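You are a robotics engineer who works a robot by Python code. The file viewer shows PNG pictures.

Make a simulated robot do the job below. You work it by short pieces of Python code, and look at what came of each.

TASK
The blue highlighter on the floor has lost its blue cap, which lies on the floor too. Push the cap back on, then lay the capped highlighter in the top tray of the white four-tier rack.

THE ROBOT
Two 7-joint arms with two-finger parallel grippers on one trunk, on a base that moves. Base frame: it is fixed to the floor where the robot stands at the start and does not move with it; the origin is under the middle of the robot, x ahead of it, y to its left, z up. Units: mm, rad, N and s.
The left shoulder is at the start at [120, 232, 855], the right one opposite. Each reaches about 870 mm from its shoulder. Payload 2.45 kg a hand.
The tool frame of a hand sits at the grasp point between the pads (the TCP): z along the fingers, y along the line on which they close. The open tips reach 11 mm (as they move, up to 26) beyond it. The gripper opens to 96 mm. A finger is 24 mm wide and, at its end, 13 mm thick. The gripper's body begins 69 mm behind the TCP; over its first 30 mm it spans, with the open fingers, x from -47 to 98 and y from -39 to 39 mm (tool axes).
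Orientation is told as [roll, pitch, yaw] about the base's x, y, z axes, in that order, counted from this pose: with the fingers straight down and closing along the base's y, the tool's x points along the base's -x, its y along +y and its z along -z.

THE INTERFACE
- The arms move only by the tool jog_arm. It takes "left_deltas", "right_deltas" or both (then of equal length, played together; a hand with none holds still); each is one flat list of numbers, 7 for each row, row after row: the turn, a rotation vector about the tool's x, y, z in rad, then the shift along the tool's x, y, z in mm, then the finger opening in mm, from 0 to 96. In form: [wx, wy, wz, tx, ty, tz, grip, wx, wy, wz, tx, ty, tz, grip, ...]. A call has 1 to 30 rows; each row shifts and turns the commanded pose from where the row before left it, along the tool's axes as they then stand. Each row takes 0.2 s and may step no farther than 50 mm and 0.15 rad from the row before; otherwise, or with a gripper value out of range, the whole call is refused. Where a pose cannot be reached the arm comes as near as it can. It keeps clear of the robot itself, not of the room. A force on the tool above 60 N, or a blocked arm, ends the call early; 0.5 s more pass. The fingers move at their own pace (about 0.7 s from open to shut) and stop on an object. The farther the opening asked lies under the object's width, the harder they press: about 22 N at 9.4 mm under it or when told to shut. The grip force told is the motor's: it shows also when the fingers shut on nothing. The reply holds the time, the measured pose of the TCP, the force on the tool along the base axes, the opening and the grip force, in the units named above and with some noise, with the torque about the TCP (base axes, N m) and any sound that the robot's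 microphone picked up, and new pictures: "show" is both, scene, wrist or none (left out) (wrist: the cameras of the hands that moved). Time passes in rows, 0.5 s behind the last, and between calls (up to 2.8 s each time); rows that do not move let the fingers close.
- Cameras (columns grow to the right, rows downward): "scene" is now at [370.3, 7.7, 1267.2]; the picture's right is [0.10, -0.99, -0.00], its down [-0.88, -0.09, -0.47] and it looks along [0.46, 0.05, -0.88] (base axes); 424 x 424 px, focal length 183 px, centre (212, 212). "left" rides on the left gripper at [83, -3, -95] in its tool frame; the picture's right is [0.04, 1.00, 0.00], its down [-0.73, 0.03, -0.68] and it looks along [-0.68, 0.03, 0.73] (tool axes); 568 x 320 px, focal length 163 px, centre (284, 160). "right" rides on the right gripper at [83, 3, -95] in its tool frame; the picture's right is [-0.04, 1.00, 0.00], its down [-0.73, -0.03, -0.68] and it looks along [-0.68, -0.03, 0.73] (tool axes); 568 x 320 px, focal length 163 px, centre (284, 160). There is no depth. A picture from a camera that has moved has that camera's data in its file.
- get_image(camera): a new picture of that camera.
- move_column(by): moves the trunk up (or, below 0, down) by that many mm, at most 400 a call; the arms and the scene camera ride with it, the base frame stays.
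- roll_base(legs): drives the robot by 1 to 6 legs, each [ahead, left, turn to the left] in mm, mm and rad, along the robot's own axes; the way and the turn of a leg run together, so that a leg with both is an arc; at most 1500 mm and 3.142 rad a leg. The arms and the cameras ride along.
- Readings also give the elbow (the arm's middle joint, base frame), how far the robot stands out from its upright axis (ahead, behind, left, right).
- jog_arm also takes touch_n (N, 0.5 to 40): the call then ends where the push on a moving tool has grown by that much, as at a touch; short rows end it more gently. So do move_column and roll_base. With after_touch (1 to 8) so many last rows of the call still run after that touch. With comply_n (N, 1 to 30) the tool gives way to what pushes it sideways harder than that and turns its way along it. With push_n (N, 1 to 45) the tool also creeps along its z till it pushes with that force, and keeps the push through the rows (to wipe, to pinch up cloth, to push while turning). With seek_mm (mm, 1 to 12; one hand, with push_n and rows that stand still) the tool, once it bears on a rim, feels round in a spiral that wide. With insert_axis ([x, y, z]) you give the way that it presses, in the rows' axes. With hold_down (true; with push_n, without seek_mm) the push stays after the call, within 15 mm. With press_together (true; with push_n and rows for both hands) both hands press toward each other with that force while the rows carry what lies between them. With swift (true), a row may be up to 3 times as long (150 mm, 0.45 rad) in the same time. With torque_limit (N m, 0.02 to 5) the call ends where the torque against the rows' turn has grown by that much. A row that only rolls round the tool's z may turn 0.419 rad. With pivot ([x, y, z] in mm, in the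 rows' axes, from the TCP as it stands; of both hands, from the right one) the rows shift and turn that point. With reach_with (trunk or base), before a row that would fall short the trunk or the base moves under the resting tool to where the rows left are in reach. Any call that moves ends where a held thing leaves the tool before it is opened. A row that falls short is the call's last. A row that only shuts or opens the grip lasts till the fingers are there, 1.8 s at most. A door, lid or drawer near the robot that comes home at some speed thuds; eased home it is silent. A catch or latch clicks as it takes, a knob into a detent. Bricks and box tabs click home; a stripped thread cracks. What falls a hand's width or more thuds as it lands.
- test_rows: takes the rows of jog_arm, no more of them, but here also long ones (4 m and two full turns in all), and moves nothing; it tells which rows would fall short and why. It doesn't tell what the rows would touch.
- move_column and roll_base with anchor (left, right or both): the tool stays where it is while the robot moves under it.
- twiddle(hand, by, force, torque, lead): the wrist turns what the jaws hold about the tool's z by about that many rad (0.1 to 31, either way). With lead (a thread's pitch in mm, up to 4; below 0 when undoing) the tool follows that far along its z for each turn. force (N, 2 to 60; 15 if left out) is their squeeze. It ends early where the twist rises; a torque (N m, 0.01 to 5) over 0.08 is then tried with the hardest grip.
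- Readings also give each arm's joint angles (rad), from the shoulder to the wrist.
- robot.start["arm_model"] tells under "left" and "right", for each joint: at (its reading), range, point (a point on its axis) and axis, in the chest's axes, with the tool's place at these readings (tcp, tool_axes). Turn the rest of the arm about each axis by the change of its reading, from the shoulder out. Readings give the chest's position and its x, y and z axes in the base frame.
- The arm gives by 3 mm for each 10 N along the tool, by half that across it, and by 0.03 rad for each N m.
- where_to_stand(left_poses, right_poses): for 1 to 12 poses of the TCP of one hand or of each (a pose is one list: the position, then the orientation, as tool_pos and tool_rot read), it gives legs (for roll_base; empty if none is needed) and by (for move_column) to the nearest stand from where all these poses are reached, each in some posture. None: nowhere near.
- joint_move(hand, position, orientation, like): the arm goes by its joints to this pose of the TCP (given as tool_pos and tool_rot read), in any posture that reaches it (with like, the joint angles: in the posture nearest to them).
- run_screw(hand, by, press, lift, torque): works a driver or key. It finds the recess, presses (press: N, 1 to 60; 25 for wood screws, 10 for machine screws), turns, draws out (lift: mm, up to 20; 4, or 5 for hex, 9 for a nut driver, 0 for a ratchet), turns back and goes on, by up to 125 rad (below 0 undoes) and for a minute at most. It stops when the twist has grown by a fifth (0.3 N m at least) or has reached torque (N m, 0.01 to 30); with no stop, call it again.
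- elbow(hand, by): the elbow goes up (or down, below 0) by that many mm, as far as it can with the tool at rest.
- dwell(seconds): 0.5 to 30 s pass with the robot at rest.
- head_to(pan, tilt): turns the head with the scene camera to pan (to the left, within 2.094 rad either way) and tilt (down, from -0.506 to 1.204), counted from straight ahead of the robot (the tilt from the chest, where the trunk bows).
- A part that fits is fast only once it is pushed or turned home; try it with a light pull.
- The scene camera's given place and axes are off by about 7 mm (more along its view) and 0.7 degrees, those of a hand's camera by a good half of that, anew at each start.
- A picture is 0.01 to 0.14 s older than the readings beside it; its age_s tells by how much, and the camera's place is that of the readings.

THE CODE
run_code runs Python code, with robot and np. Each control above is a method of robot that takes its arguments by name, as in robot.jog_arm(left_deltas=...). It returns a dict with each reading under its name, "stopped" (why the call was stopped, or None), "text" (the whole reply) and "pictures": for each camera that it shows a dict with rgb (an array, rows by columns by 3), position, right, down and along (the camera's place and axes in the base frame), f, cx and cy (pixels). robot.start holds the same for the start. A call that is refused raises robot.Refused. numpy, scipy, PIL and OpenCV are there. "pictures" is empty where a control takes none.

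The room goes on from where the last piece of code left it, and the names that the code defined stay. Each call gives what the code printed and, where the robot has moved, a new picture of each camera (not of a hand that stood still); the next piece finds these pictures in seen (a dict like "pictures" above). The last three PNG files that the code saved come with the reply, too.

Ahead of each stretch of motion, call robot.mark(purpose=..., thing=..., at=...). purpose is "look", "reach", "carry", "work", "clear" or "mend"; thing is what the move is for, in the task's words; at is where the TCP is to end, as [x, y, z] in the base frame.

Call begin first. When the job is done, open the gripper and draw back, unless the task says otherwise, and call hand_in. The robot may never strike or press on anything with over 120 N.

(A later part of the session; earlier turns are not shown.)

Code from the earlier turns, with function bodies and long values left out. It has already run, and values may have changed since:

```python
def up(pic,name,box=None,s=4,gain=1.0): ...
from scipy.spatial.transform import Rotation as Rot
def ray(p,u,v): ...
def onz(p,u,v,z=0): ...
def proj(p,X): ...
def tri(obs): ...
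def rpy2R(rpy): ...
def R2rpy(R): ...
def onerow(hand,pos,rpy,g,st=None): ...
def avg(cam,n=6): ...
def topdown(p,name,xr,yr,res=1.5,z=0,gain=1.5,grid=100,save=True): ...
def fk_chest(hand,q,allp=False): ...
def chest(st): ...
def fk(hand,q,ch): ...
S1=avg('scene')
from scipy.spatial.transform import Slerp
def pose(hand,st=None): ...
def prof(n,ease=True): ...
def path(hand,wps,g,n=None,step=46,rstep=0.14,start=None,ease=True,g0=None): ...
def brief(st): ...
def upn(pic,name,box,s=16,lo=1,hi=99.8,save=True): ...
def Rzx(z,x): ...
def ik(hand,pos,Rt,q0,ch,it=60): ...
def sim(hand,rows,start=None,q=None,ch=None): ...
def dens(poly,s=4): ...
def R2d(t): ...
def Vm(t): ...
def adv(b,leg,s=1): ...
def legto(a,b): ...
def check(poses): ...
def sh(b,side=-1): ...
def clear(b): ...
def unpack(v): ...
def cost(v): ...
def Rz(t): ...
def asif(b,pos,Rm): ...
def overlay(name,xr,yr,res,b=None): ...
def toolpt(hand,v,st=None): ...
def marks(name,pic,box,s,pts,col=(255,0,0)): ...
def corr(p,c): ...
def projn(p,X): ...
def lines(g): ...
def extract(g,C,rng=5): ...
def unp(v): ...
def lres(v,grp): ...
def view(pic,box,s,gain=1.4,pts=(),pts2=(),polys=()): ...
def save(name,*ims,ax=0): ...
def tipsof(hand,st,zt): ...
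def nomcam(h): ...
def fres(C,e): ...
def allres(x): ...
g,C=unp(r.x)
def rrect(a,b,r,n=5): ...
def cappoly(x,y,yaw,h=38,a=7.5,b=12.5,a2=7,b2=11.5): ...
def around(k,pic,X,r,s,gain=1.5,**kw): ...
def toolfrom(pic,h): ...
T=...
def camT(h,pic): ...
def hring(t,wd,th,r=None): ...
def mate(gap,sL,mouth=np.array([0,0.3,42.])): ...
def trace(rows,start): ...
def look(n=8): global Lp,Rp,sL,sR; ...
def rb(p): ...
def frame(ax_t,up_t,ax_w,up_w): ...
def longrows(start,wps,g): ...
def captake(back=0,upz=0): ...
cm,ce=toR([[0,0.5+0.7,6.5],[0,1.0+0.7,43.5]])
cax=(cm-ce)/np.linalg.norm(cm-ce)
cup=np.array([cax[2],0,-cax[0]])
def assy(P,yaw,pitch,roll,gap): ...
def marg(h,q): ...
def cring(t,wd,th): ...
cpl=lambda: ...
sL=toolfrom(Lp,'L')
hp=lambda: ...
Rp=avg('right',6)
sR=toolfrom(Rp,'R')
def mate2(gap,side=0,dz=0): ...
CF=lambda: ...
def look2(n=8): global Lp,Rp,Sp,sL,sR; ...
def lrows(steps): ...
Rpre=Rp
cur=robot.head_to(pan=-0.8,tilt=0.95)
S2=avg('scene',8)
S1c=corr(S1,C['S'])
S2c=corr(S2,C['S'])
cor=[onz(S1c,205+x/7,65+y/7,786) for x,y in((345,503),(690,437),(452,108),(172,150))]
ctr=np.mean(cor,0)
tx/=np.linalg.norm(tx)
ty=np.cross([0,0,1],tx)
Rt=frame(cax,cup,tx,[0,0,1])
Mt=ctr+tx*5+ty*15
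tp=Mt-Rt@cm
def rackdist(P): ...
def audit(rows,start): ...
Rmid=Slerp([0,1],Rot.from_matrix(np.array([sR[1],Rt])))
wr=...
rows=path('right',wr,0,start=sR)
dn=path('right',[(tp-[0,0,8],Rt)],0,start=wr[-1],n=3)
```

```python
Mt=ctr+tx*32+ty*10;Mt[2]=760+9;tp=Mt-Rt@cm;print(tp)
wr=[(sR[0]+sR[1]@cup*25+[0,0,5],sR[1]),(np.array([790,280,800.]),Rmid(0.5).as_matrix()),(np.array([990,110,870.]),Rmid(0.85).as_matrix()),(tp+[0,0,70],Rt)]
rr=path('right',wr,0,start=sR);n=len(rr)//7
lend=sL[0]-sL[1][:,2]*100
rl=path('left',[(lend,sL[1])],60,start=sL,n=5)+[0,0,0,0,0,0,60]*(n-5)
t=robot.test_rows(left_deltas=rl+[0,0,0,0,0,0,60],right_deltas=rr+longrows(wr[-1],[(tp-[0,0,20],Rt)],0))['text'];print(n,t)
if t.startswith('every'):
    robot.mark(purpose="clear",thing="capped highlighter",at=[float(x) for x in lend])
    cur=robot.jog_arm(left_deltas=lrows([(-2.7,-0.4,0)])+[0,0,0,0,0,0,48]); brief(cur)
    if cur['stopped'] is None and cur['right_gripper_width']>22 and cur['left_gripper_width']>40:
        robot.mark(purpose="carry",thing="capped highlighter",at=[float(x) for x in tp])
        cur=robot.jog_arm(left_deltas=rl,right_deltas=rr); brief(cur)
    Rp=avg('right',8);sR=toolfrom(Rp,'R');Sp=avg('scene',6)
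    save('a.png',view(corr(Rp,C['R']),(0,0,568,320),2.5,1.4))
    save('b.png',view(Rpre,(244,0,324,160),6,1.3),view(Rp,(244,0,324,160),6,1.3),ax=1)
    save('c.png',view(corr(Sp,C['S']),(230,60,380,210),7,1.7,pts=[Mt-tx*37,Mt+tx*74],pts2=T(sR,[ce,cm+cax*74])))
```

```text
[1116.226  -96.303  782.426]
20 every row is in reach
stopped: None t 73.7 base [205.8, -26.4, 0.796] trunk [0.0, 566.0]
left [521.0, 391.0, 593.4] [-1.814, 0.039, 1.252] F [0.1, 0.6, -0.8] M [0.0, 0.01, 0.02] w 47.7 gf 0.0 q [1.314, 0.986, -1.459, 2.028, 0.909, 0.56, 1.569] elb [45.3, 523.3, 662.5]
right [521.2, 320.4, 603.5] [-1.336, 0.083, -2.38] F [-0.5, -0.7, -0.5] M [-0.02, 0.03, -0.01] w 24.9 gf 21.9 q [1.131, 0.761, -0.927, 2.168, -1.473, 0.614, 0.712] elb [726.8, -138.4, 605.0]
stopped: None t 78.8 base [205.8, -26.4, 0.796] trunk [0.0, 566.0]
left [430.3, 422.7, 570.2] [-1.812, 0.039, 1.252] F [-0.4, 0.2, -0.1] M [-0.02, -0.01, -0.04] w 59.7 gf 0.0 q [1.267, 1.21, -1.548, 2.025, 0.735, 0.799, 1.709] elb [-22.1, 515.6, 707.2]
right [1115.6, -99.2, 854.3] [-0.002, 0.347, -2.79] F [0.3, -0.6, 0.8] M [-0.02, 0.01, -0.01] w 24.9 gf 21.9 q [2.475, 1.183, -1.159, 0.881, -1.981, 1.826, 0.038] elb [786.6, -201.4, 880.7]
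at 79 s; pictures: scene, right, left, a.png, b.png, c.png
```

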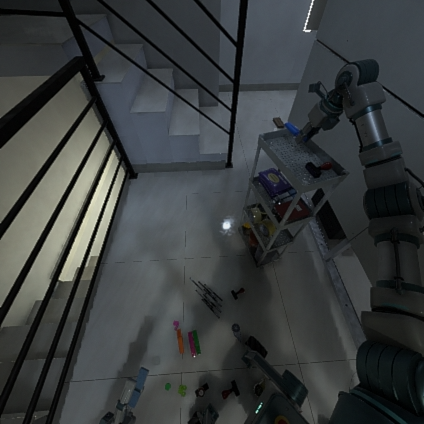

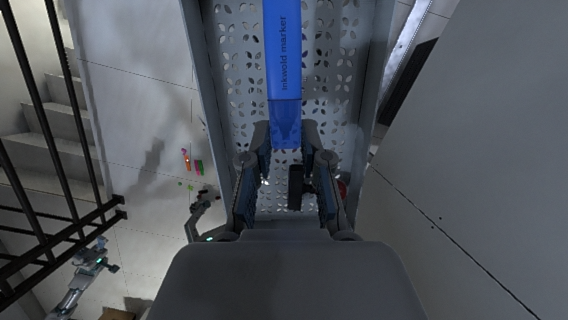

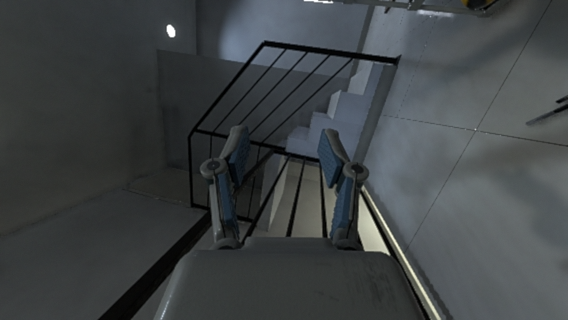

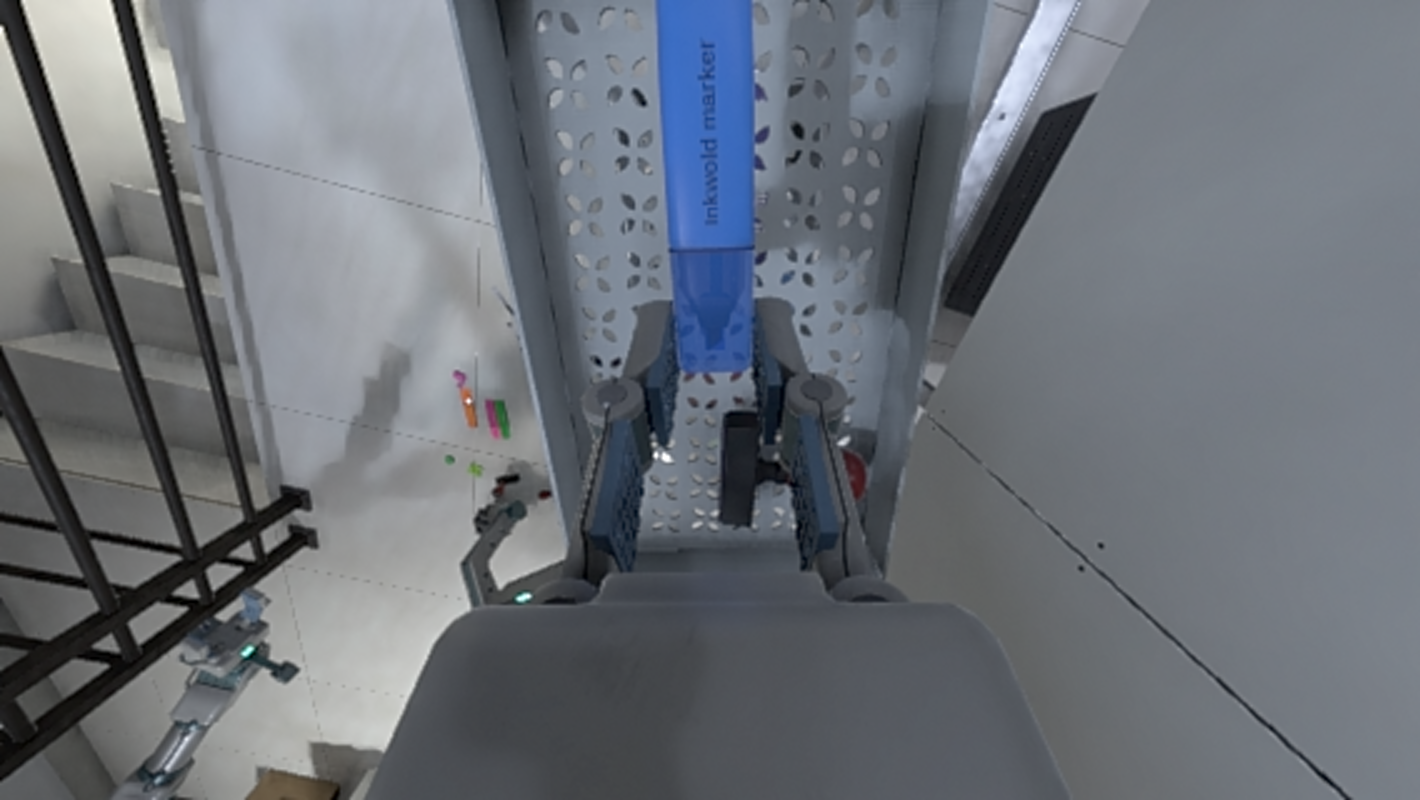

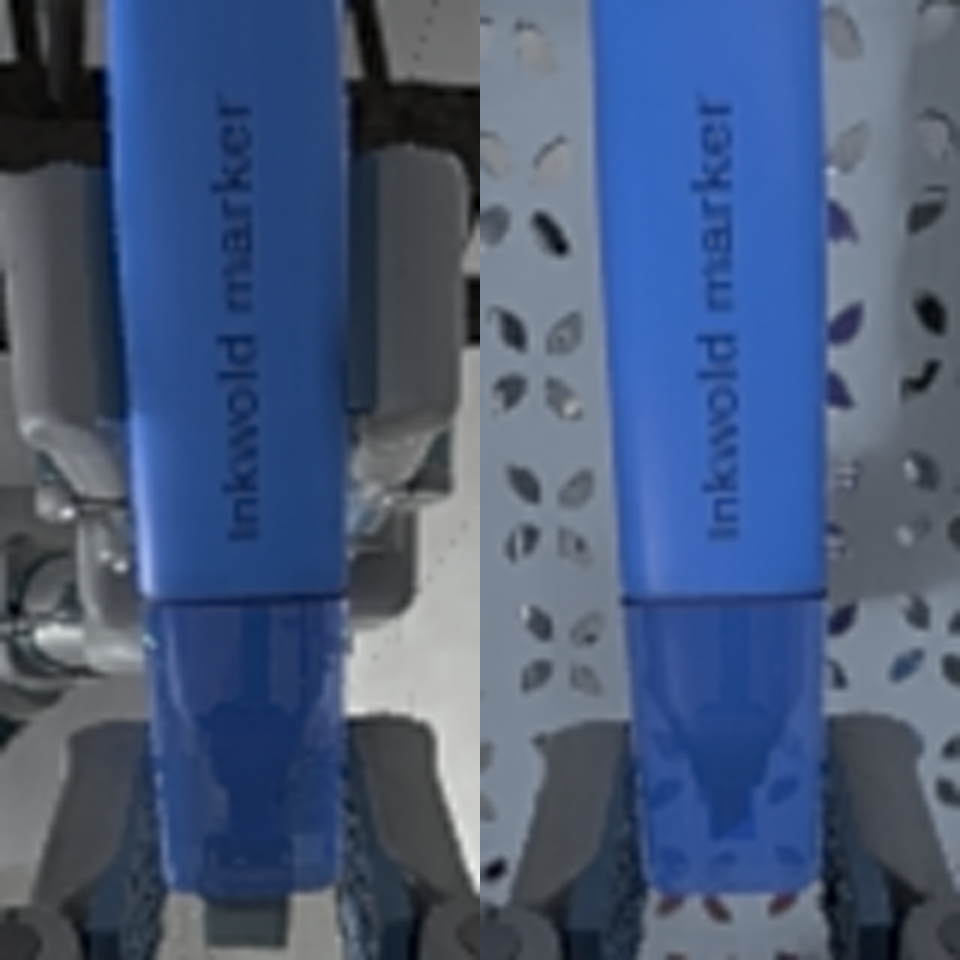

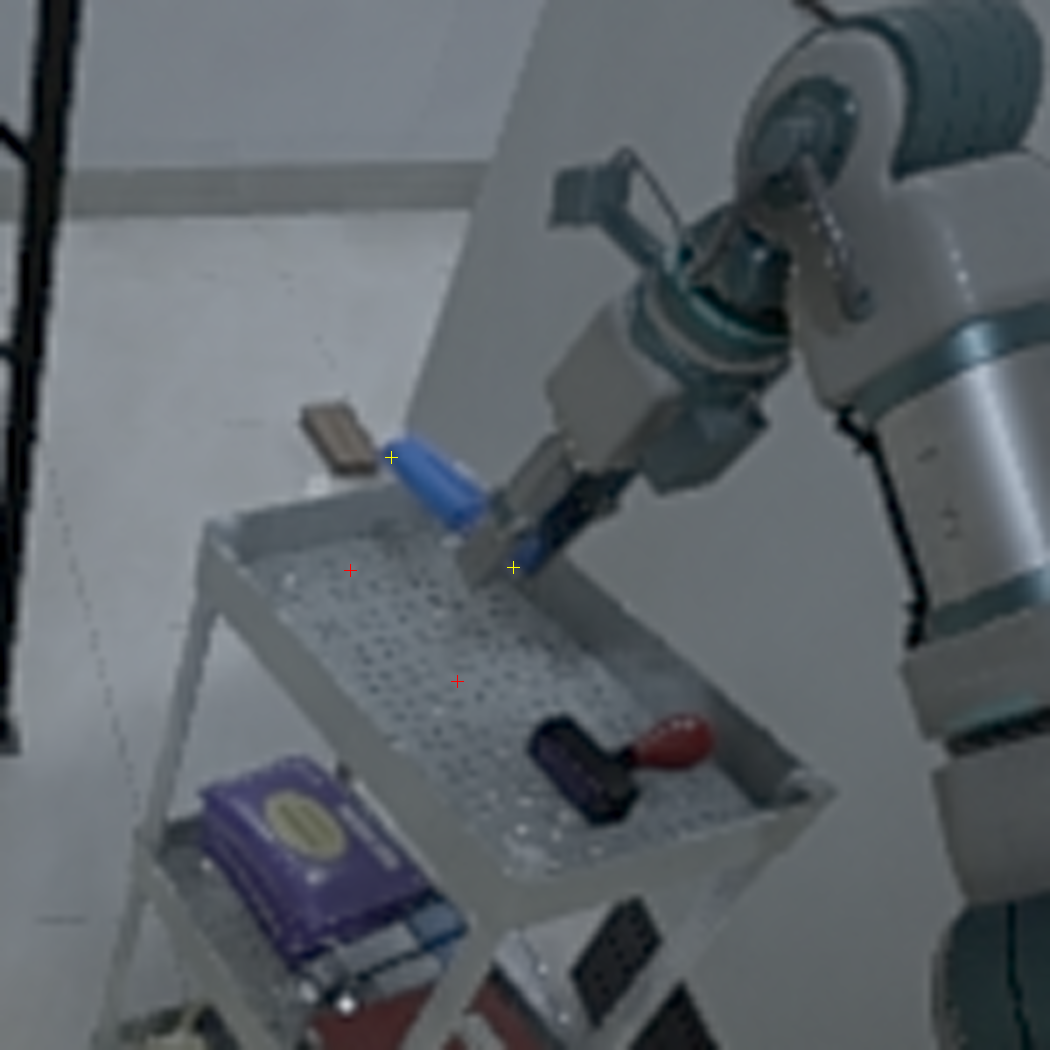

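```python
cur=robot.jog_arm(right_deltas=path('right',[(tp+[0,0,15],Rt)],0,start=sR,n=4)); brief(cur)
if cur['stopped'] is None and cur['right_wrist_force'][2]<2:
    dn=Rt.T@[0,0,-1]
    cur=robot.jog_arm(right_deltas=[float(x) for x in ([0,0,0]+list(dn*2.5)+[0])*14],touch_n=2.5); brief(cur)
Rp=avg('right',6);sR=toolfrom(Rp,'R');Sp=avg('scene',6)
save('a.png',view(Rp,(0,0,568,320),2.5,1.4))
save('c.png',view(Sp,(230,60,380,210),7,1.7))
```

```text
stopped: None t 80.2 base [205.8, -26.4, 0.796] trunk [0.0, 566.0]
left [430.3, 422.6, 570.4] [-1.812, 0.039, 1.252] F [0.2, -0.6, -0.6] M [0.01, 0.03, 0.01] w 59.7 gf 0.2 q [1.267, 1.21, -1.548, 2.025, 0.735, 0.799, 1.709] elb [-22.1, 515.6, 707.2]
right [1116.6, -97.1, 797.1] [-0.004, 0.345, -2.799] F [0.3, 0.1, -0.4] M [0.0, 0.01, 0.0] w 24.9 gf 22.4 q [2.309, 1.278, -1.155, 1.018, -1.892, 1.716, 0.12] elb [777.7, -227.4, 854.6]
stopped: stopped in row 7 (right hand): the force on the tool changed by as much as was asked; the commanded pose now lies on the row's line, as far along as the tool got t 82.0 base [205.8, -26.4, 0.796] trunk [0.0, 567.0]
left [430.3, 422.5, 570.3] [-1.812, 0.039, 1.252] F [0.0, 1.0, 0.0] M [-0.01, -0.01, -0.01] w 59.7 gf 0.1 q [1.267, 1.208, -1.548, 2.025, 0.737, 0.799, 1.709] elb [-22.1, 515.6, 707.2]
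right [1118.4, -97.6, 784.7] [-0.002, 0.345, -2.799] F [0.9, -1.2, 0.6] M [-0.05, 0.03, 0.0] w 24.9 gf 22.1 q [2.276, 1.292, -1.155, 1.037, -1.876, 1.688, 0.131] elb [779.5, -231.7, 849.8]
at 82 s; pictures: scene, right, a.png, c.png
```

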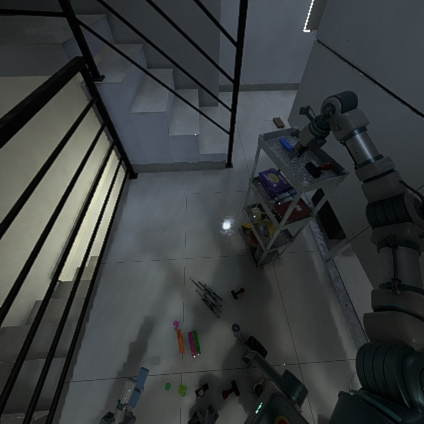

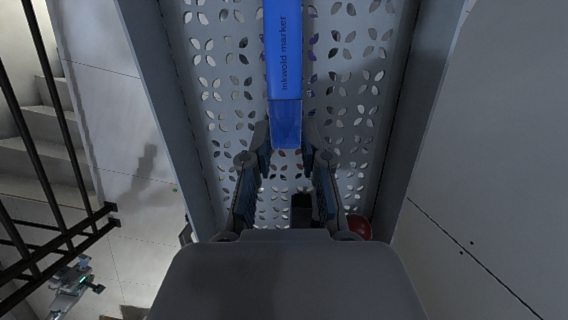

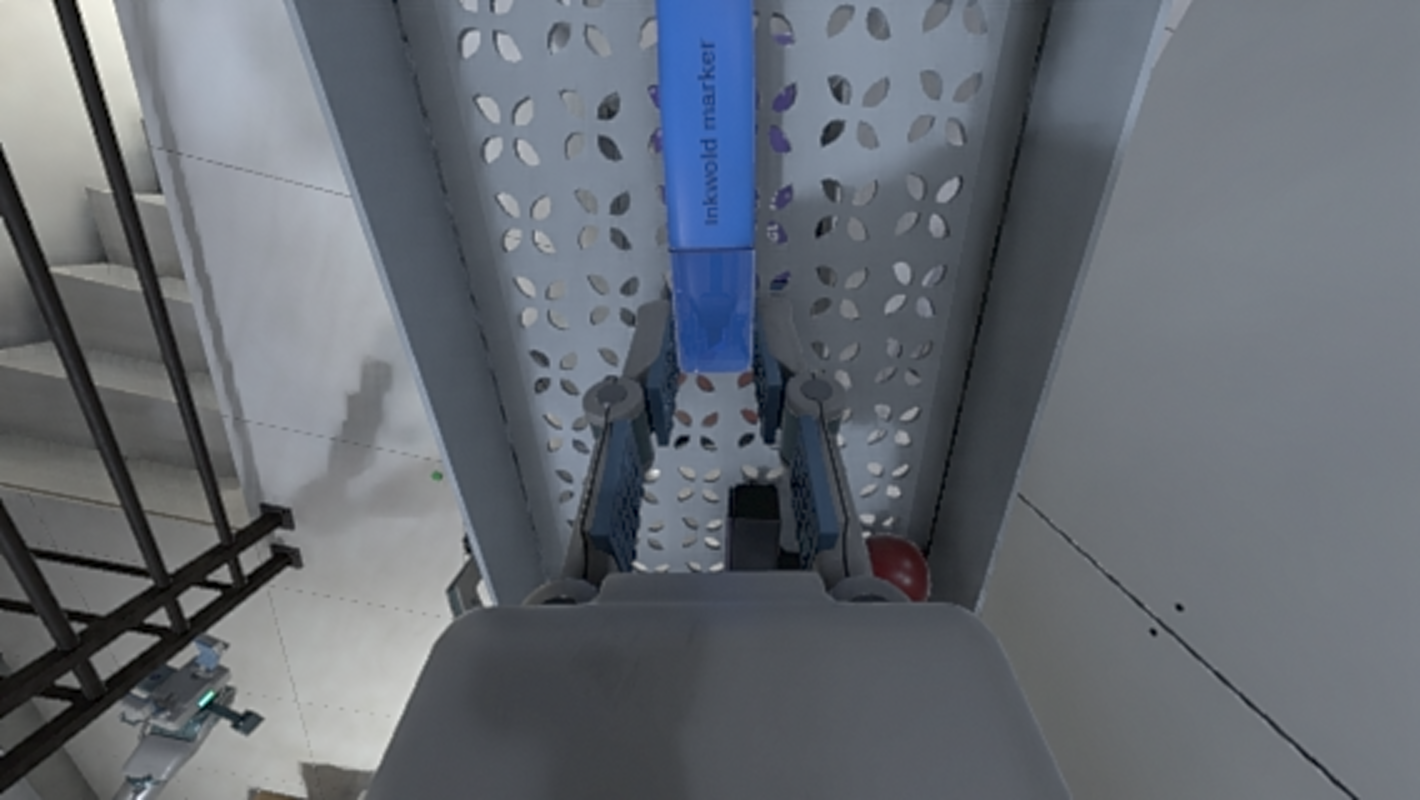

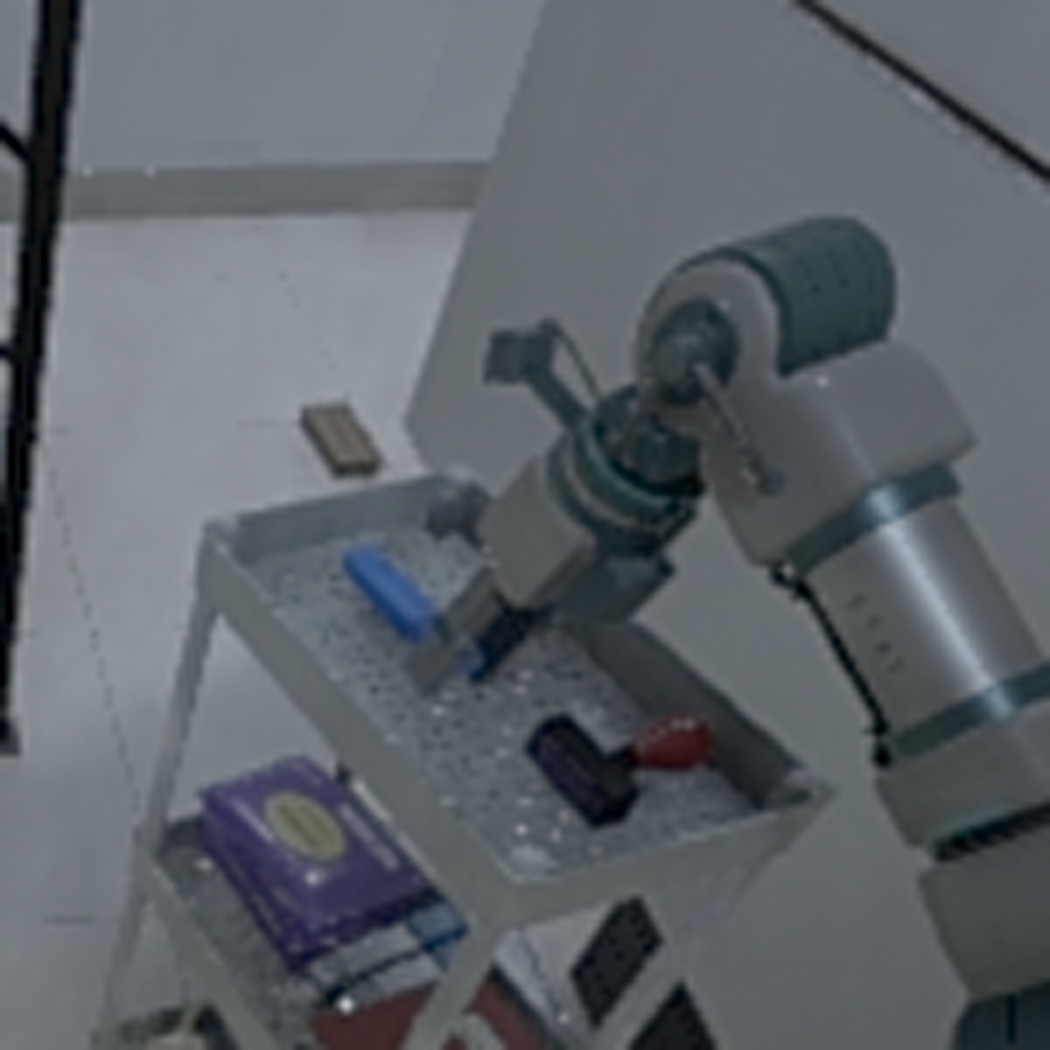

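```python
end=sR[0]+np.array([-90,10,135])
rows=[0,0,0,0,0,0,42]+path('right',[(sR[0]+[-8,0,70],sR[1]),(end,sR[1])],70,start=sR,g0=42)
t=robot.test_rows(right_deltas=rows)['text'];print(t)
if t.startswith('every'):
    robot.mark(purpose="clear",thing="capped highlighter",at=[float(x) for x in end])
    cur=robot.jog_arm(right_deltas=rows); brief(cur)
Rp=avg('right',6);Sp=avg('scene',6)
save('a.png',view(Rp,(0,0,568,320),2.5,1.4))
save('b.png',view(S2,(250,110,355,200),7,1.7),view(Sp,(250,110,355,200),7,1.7),ax=1)
save('c.png',topdown(S1c,'',(200,900),(-250,500),res=1,z=5,grid=100,gain=1.6,save=False),topdown(corr(Sp,C['S']),'',(200,900),(-250,500),res=1,z=5,grid=100,gain=1.6,save=False),ax=1)
```

```text
every row is in reach
stopped: None t 84.3 base [205.8, -26.4, 0.796] trunk [0.0, 567.0]
left [430.4, 422.6, 570.2] [-1.812, 0.039, 1.252] F [-0.2, -0.5, -0.4] M [0.02, -0.01, -0.04] w 59.7 gf 0.1 q [1.267, 1.208, -1.548, 2.023, 0.737, 0.799, 1.709] elb [-22.1, 515.6, 707.2]
right [1027.3, -87.1, 921.0] [0.006, 0.352, -2.798] F [0.2, 0.4, 0.1] M [0.03, 0.03, 0.01] w 70.1 gf 0.1 q [2.74, 1.285, -1.354, 1.248, -1.826, 2.019, 0.302] elb [768.1, -242.4, 896.0]
at 84 s; pictures: scene, right, a.png, b.png, c.png
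```

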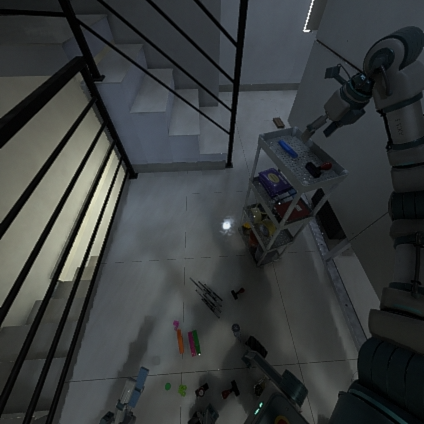

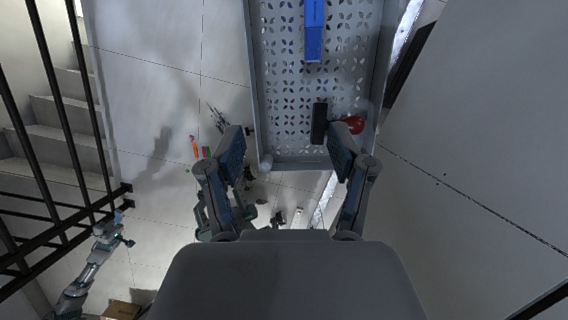

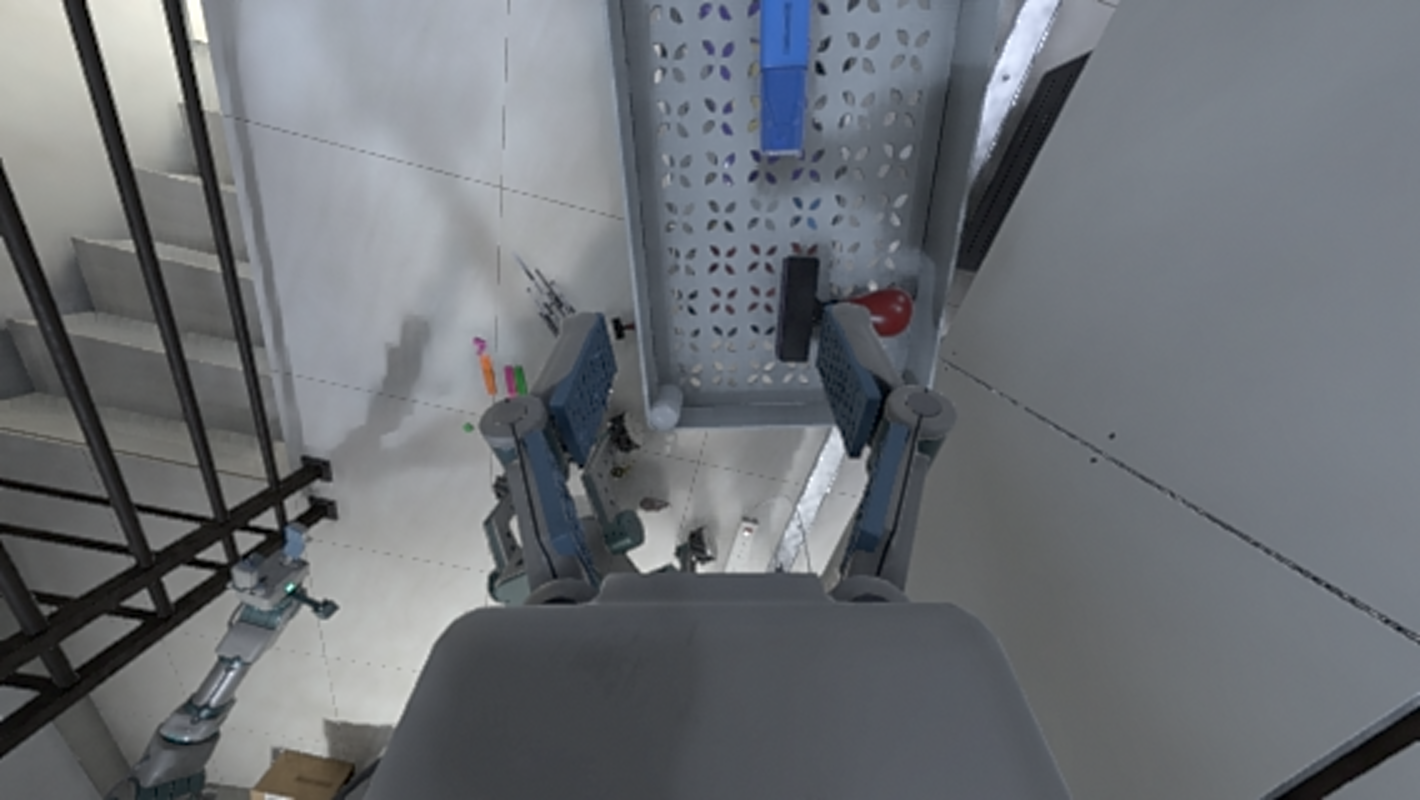

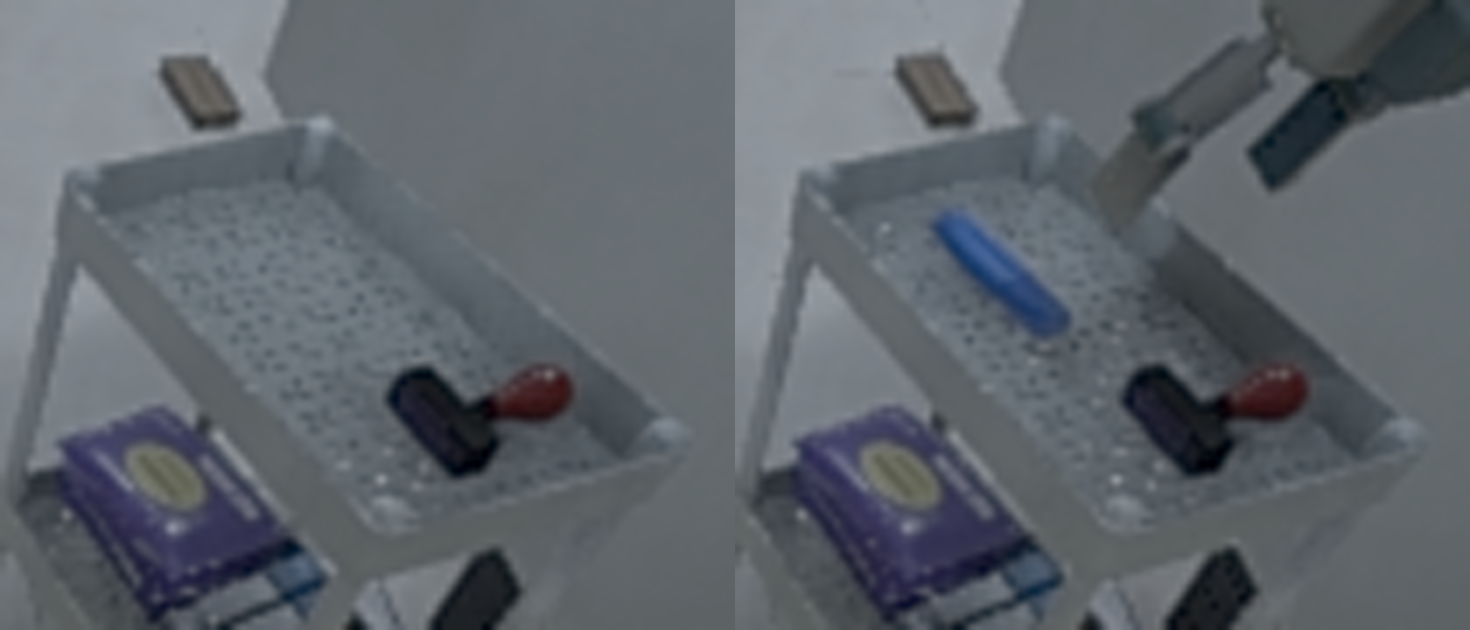

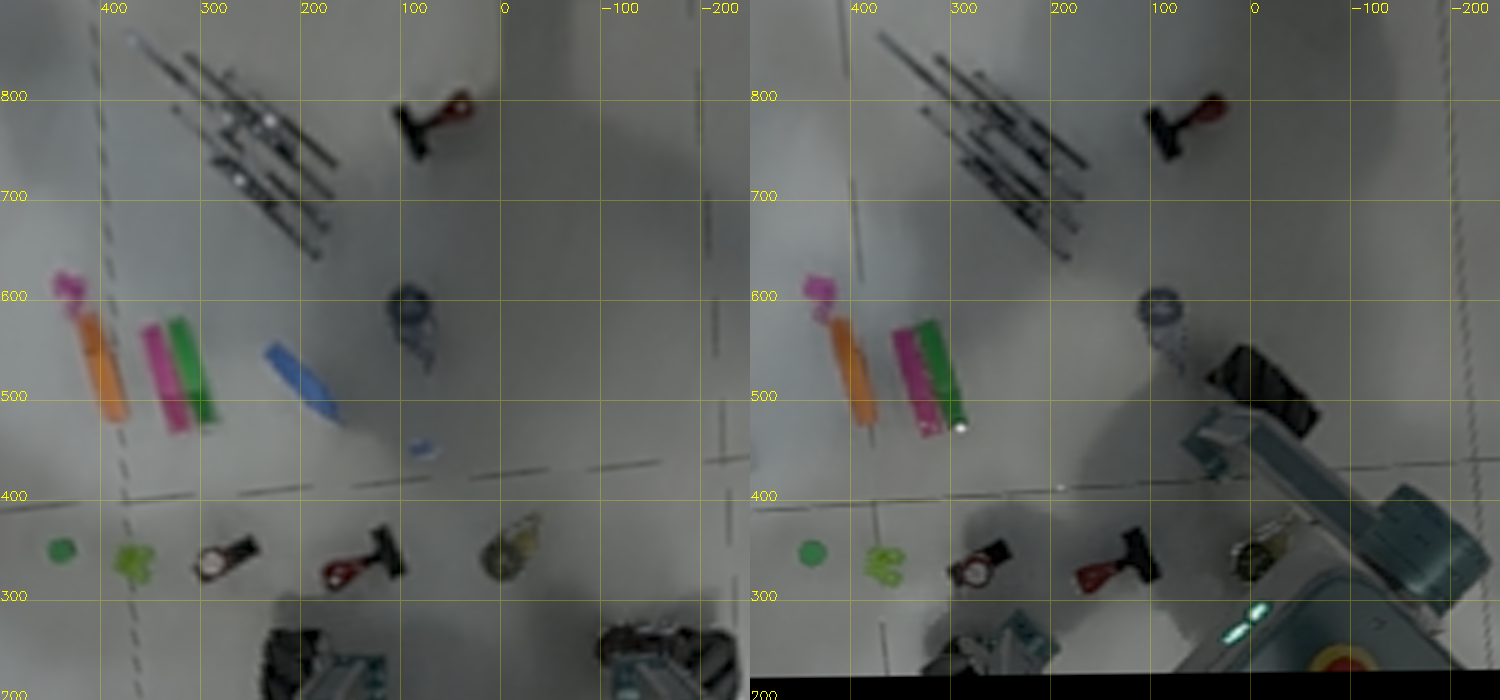

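Request:
hand_in()

```text
Handed in.
```

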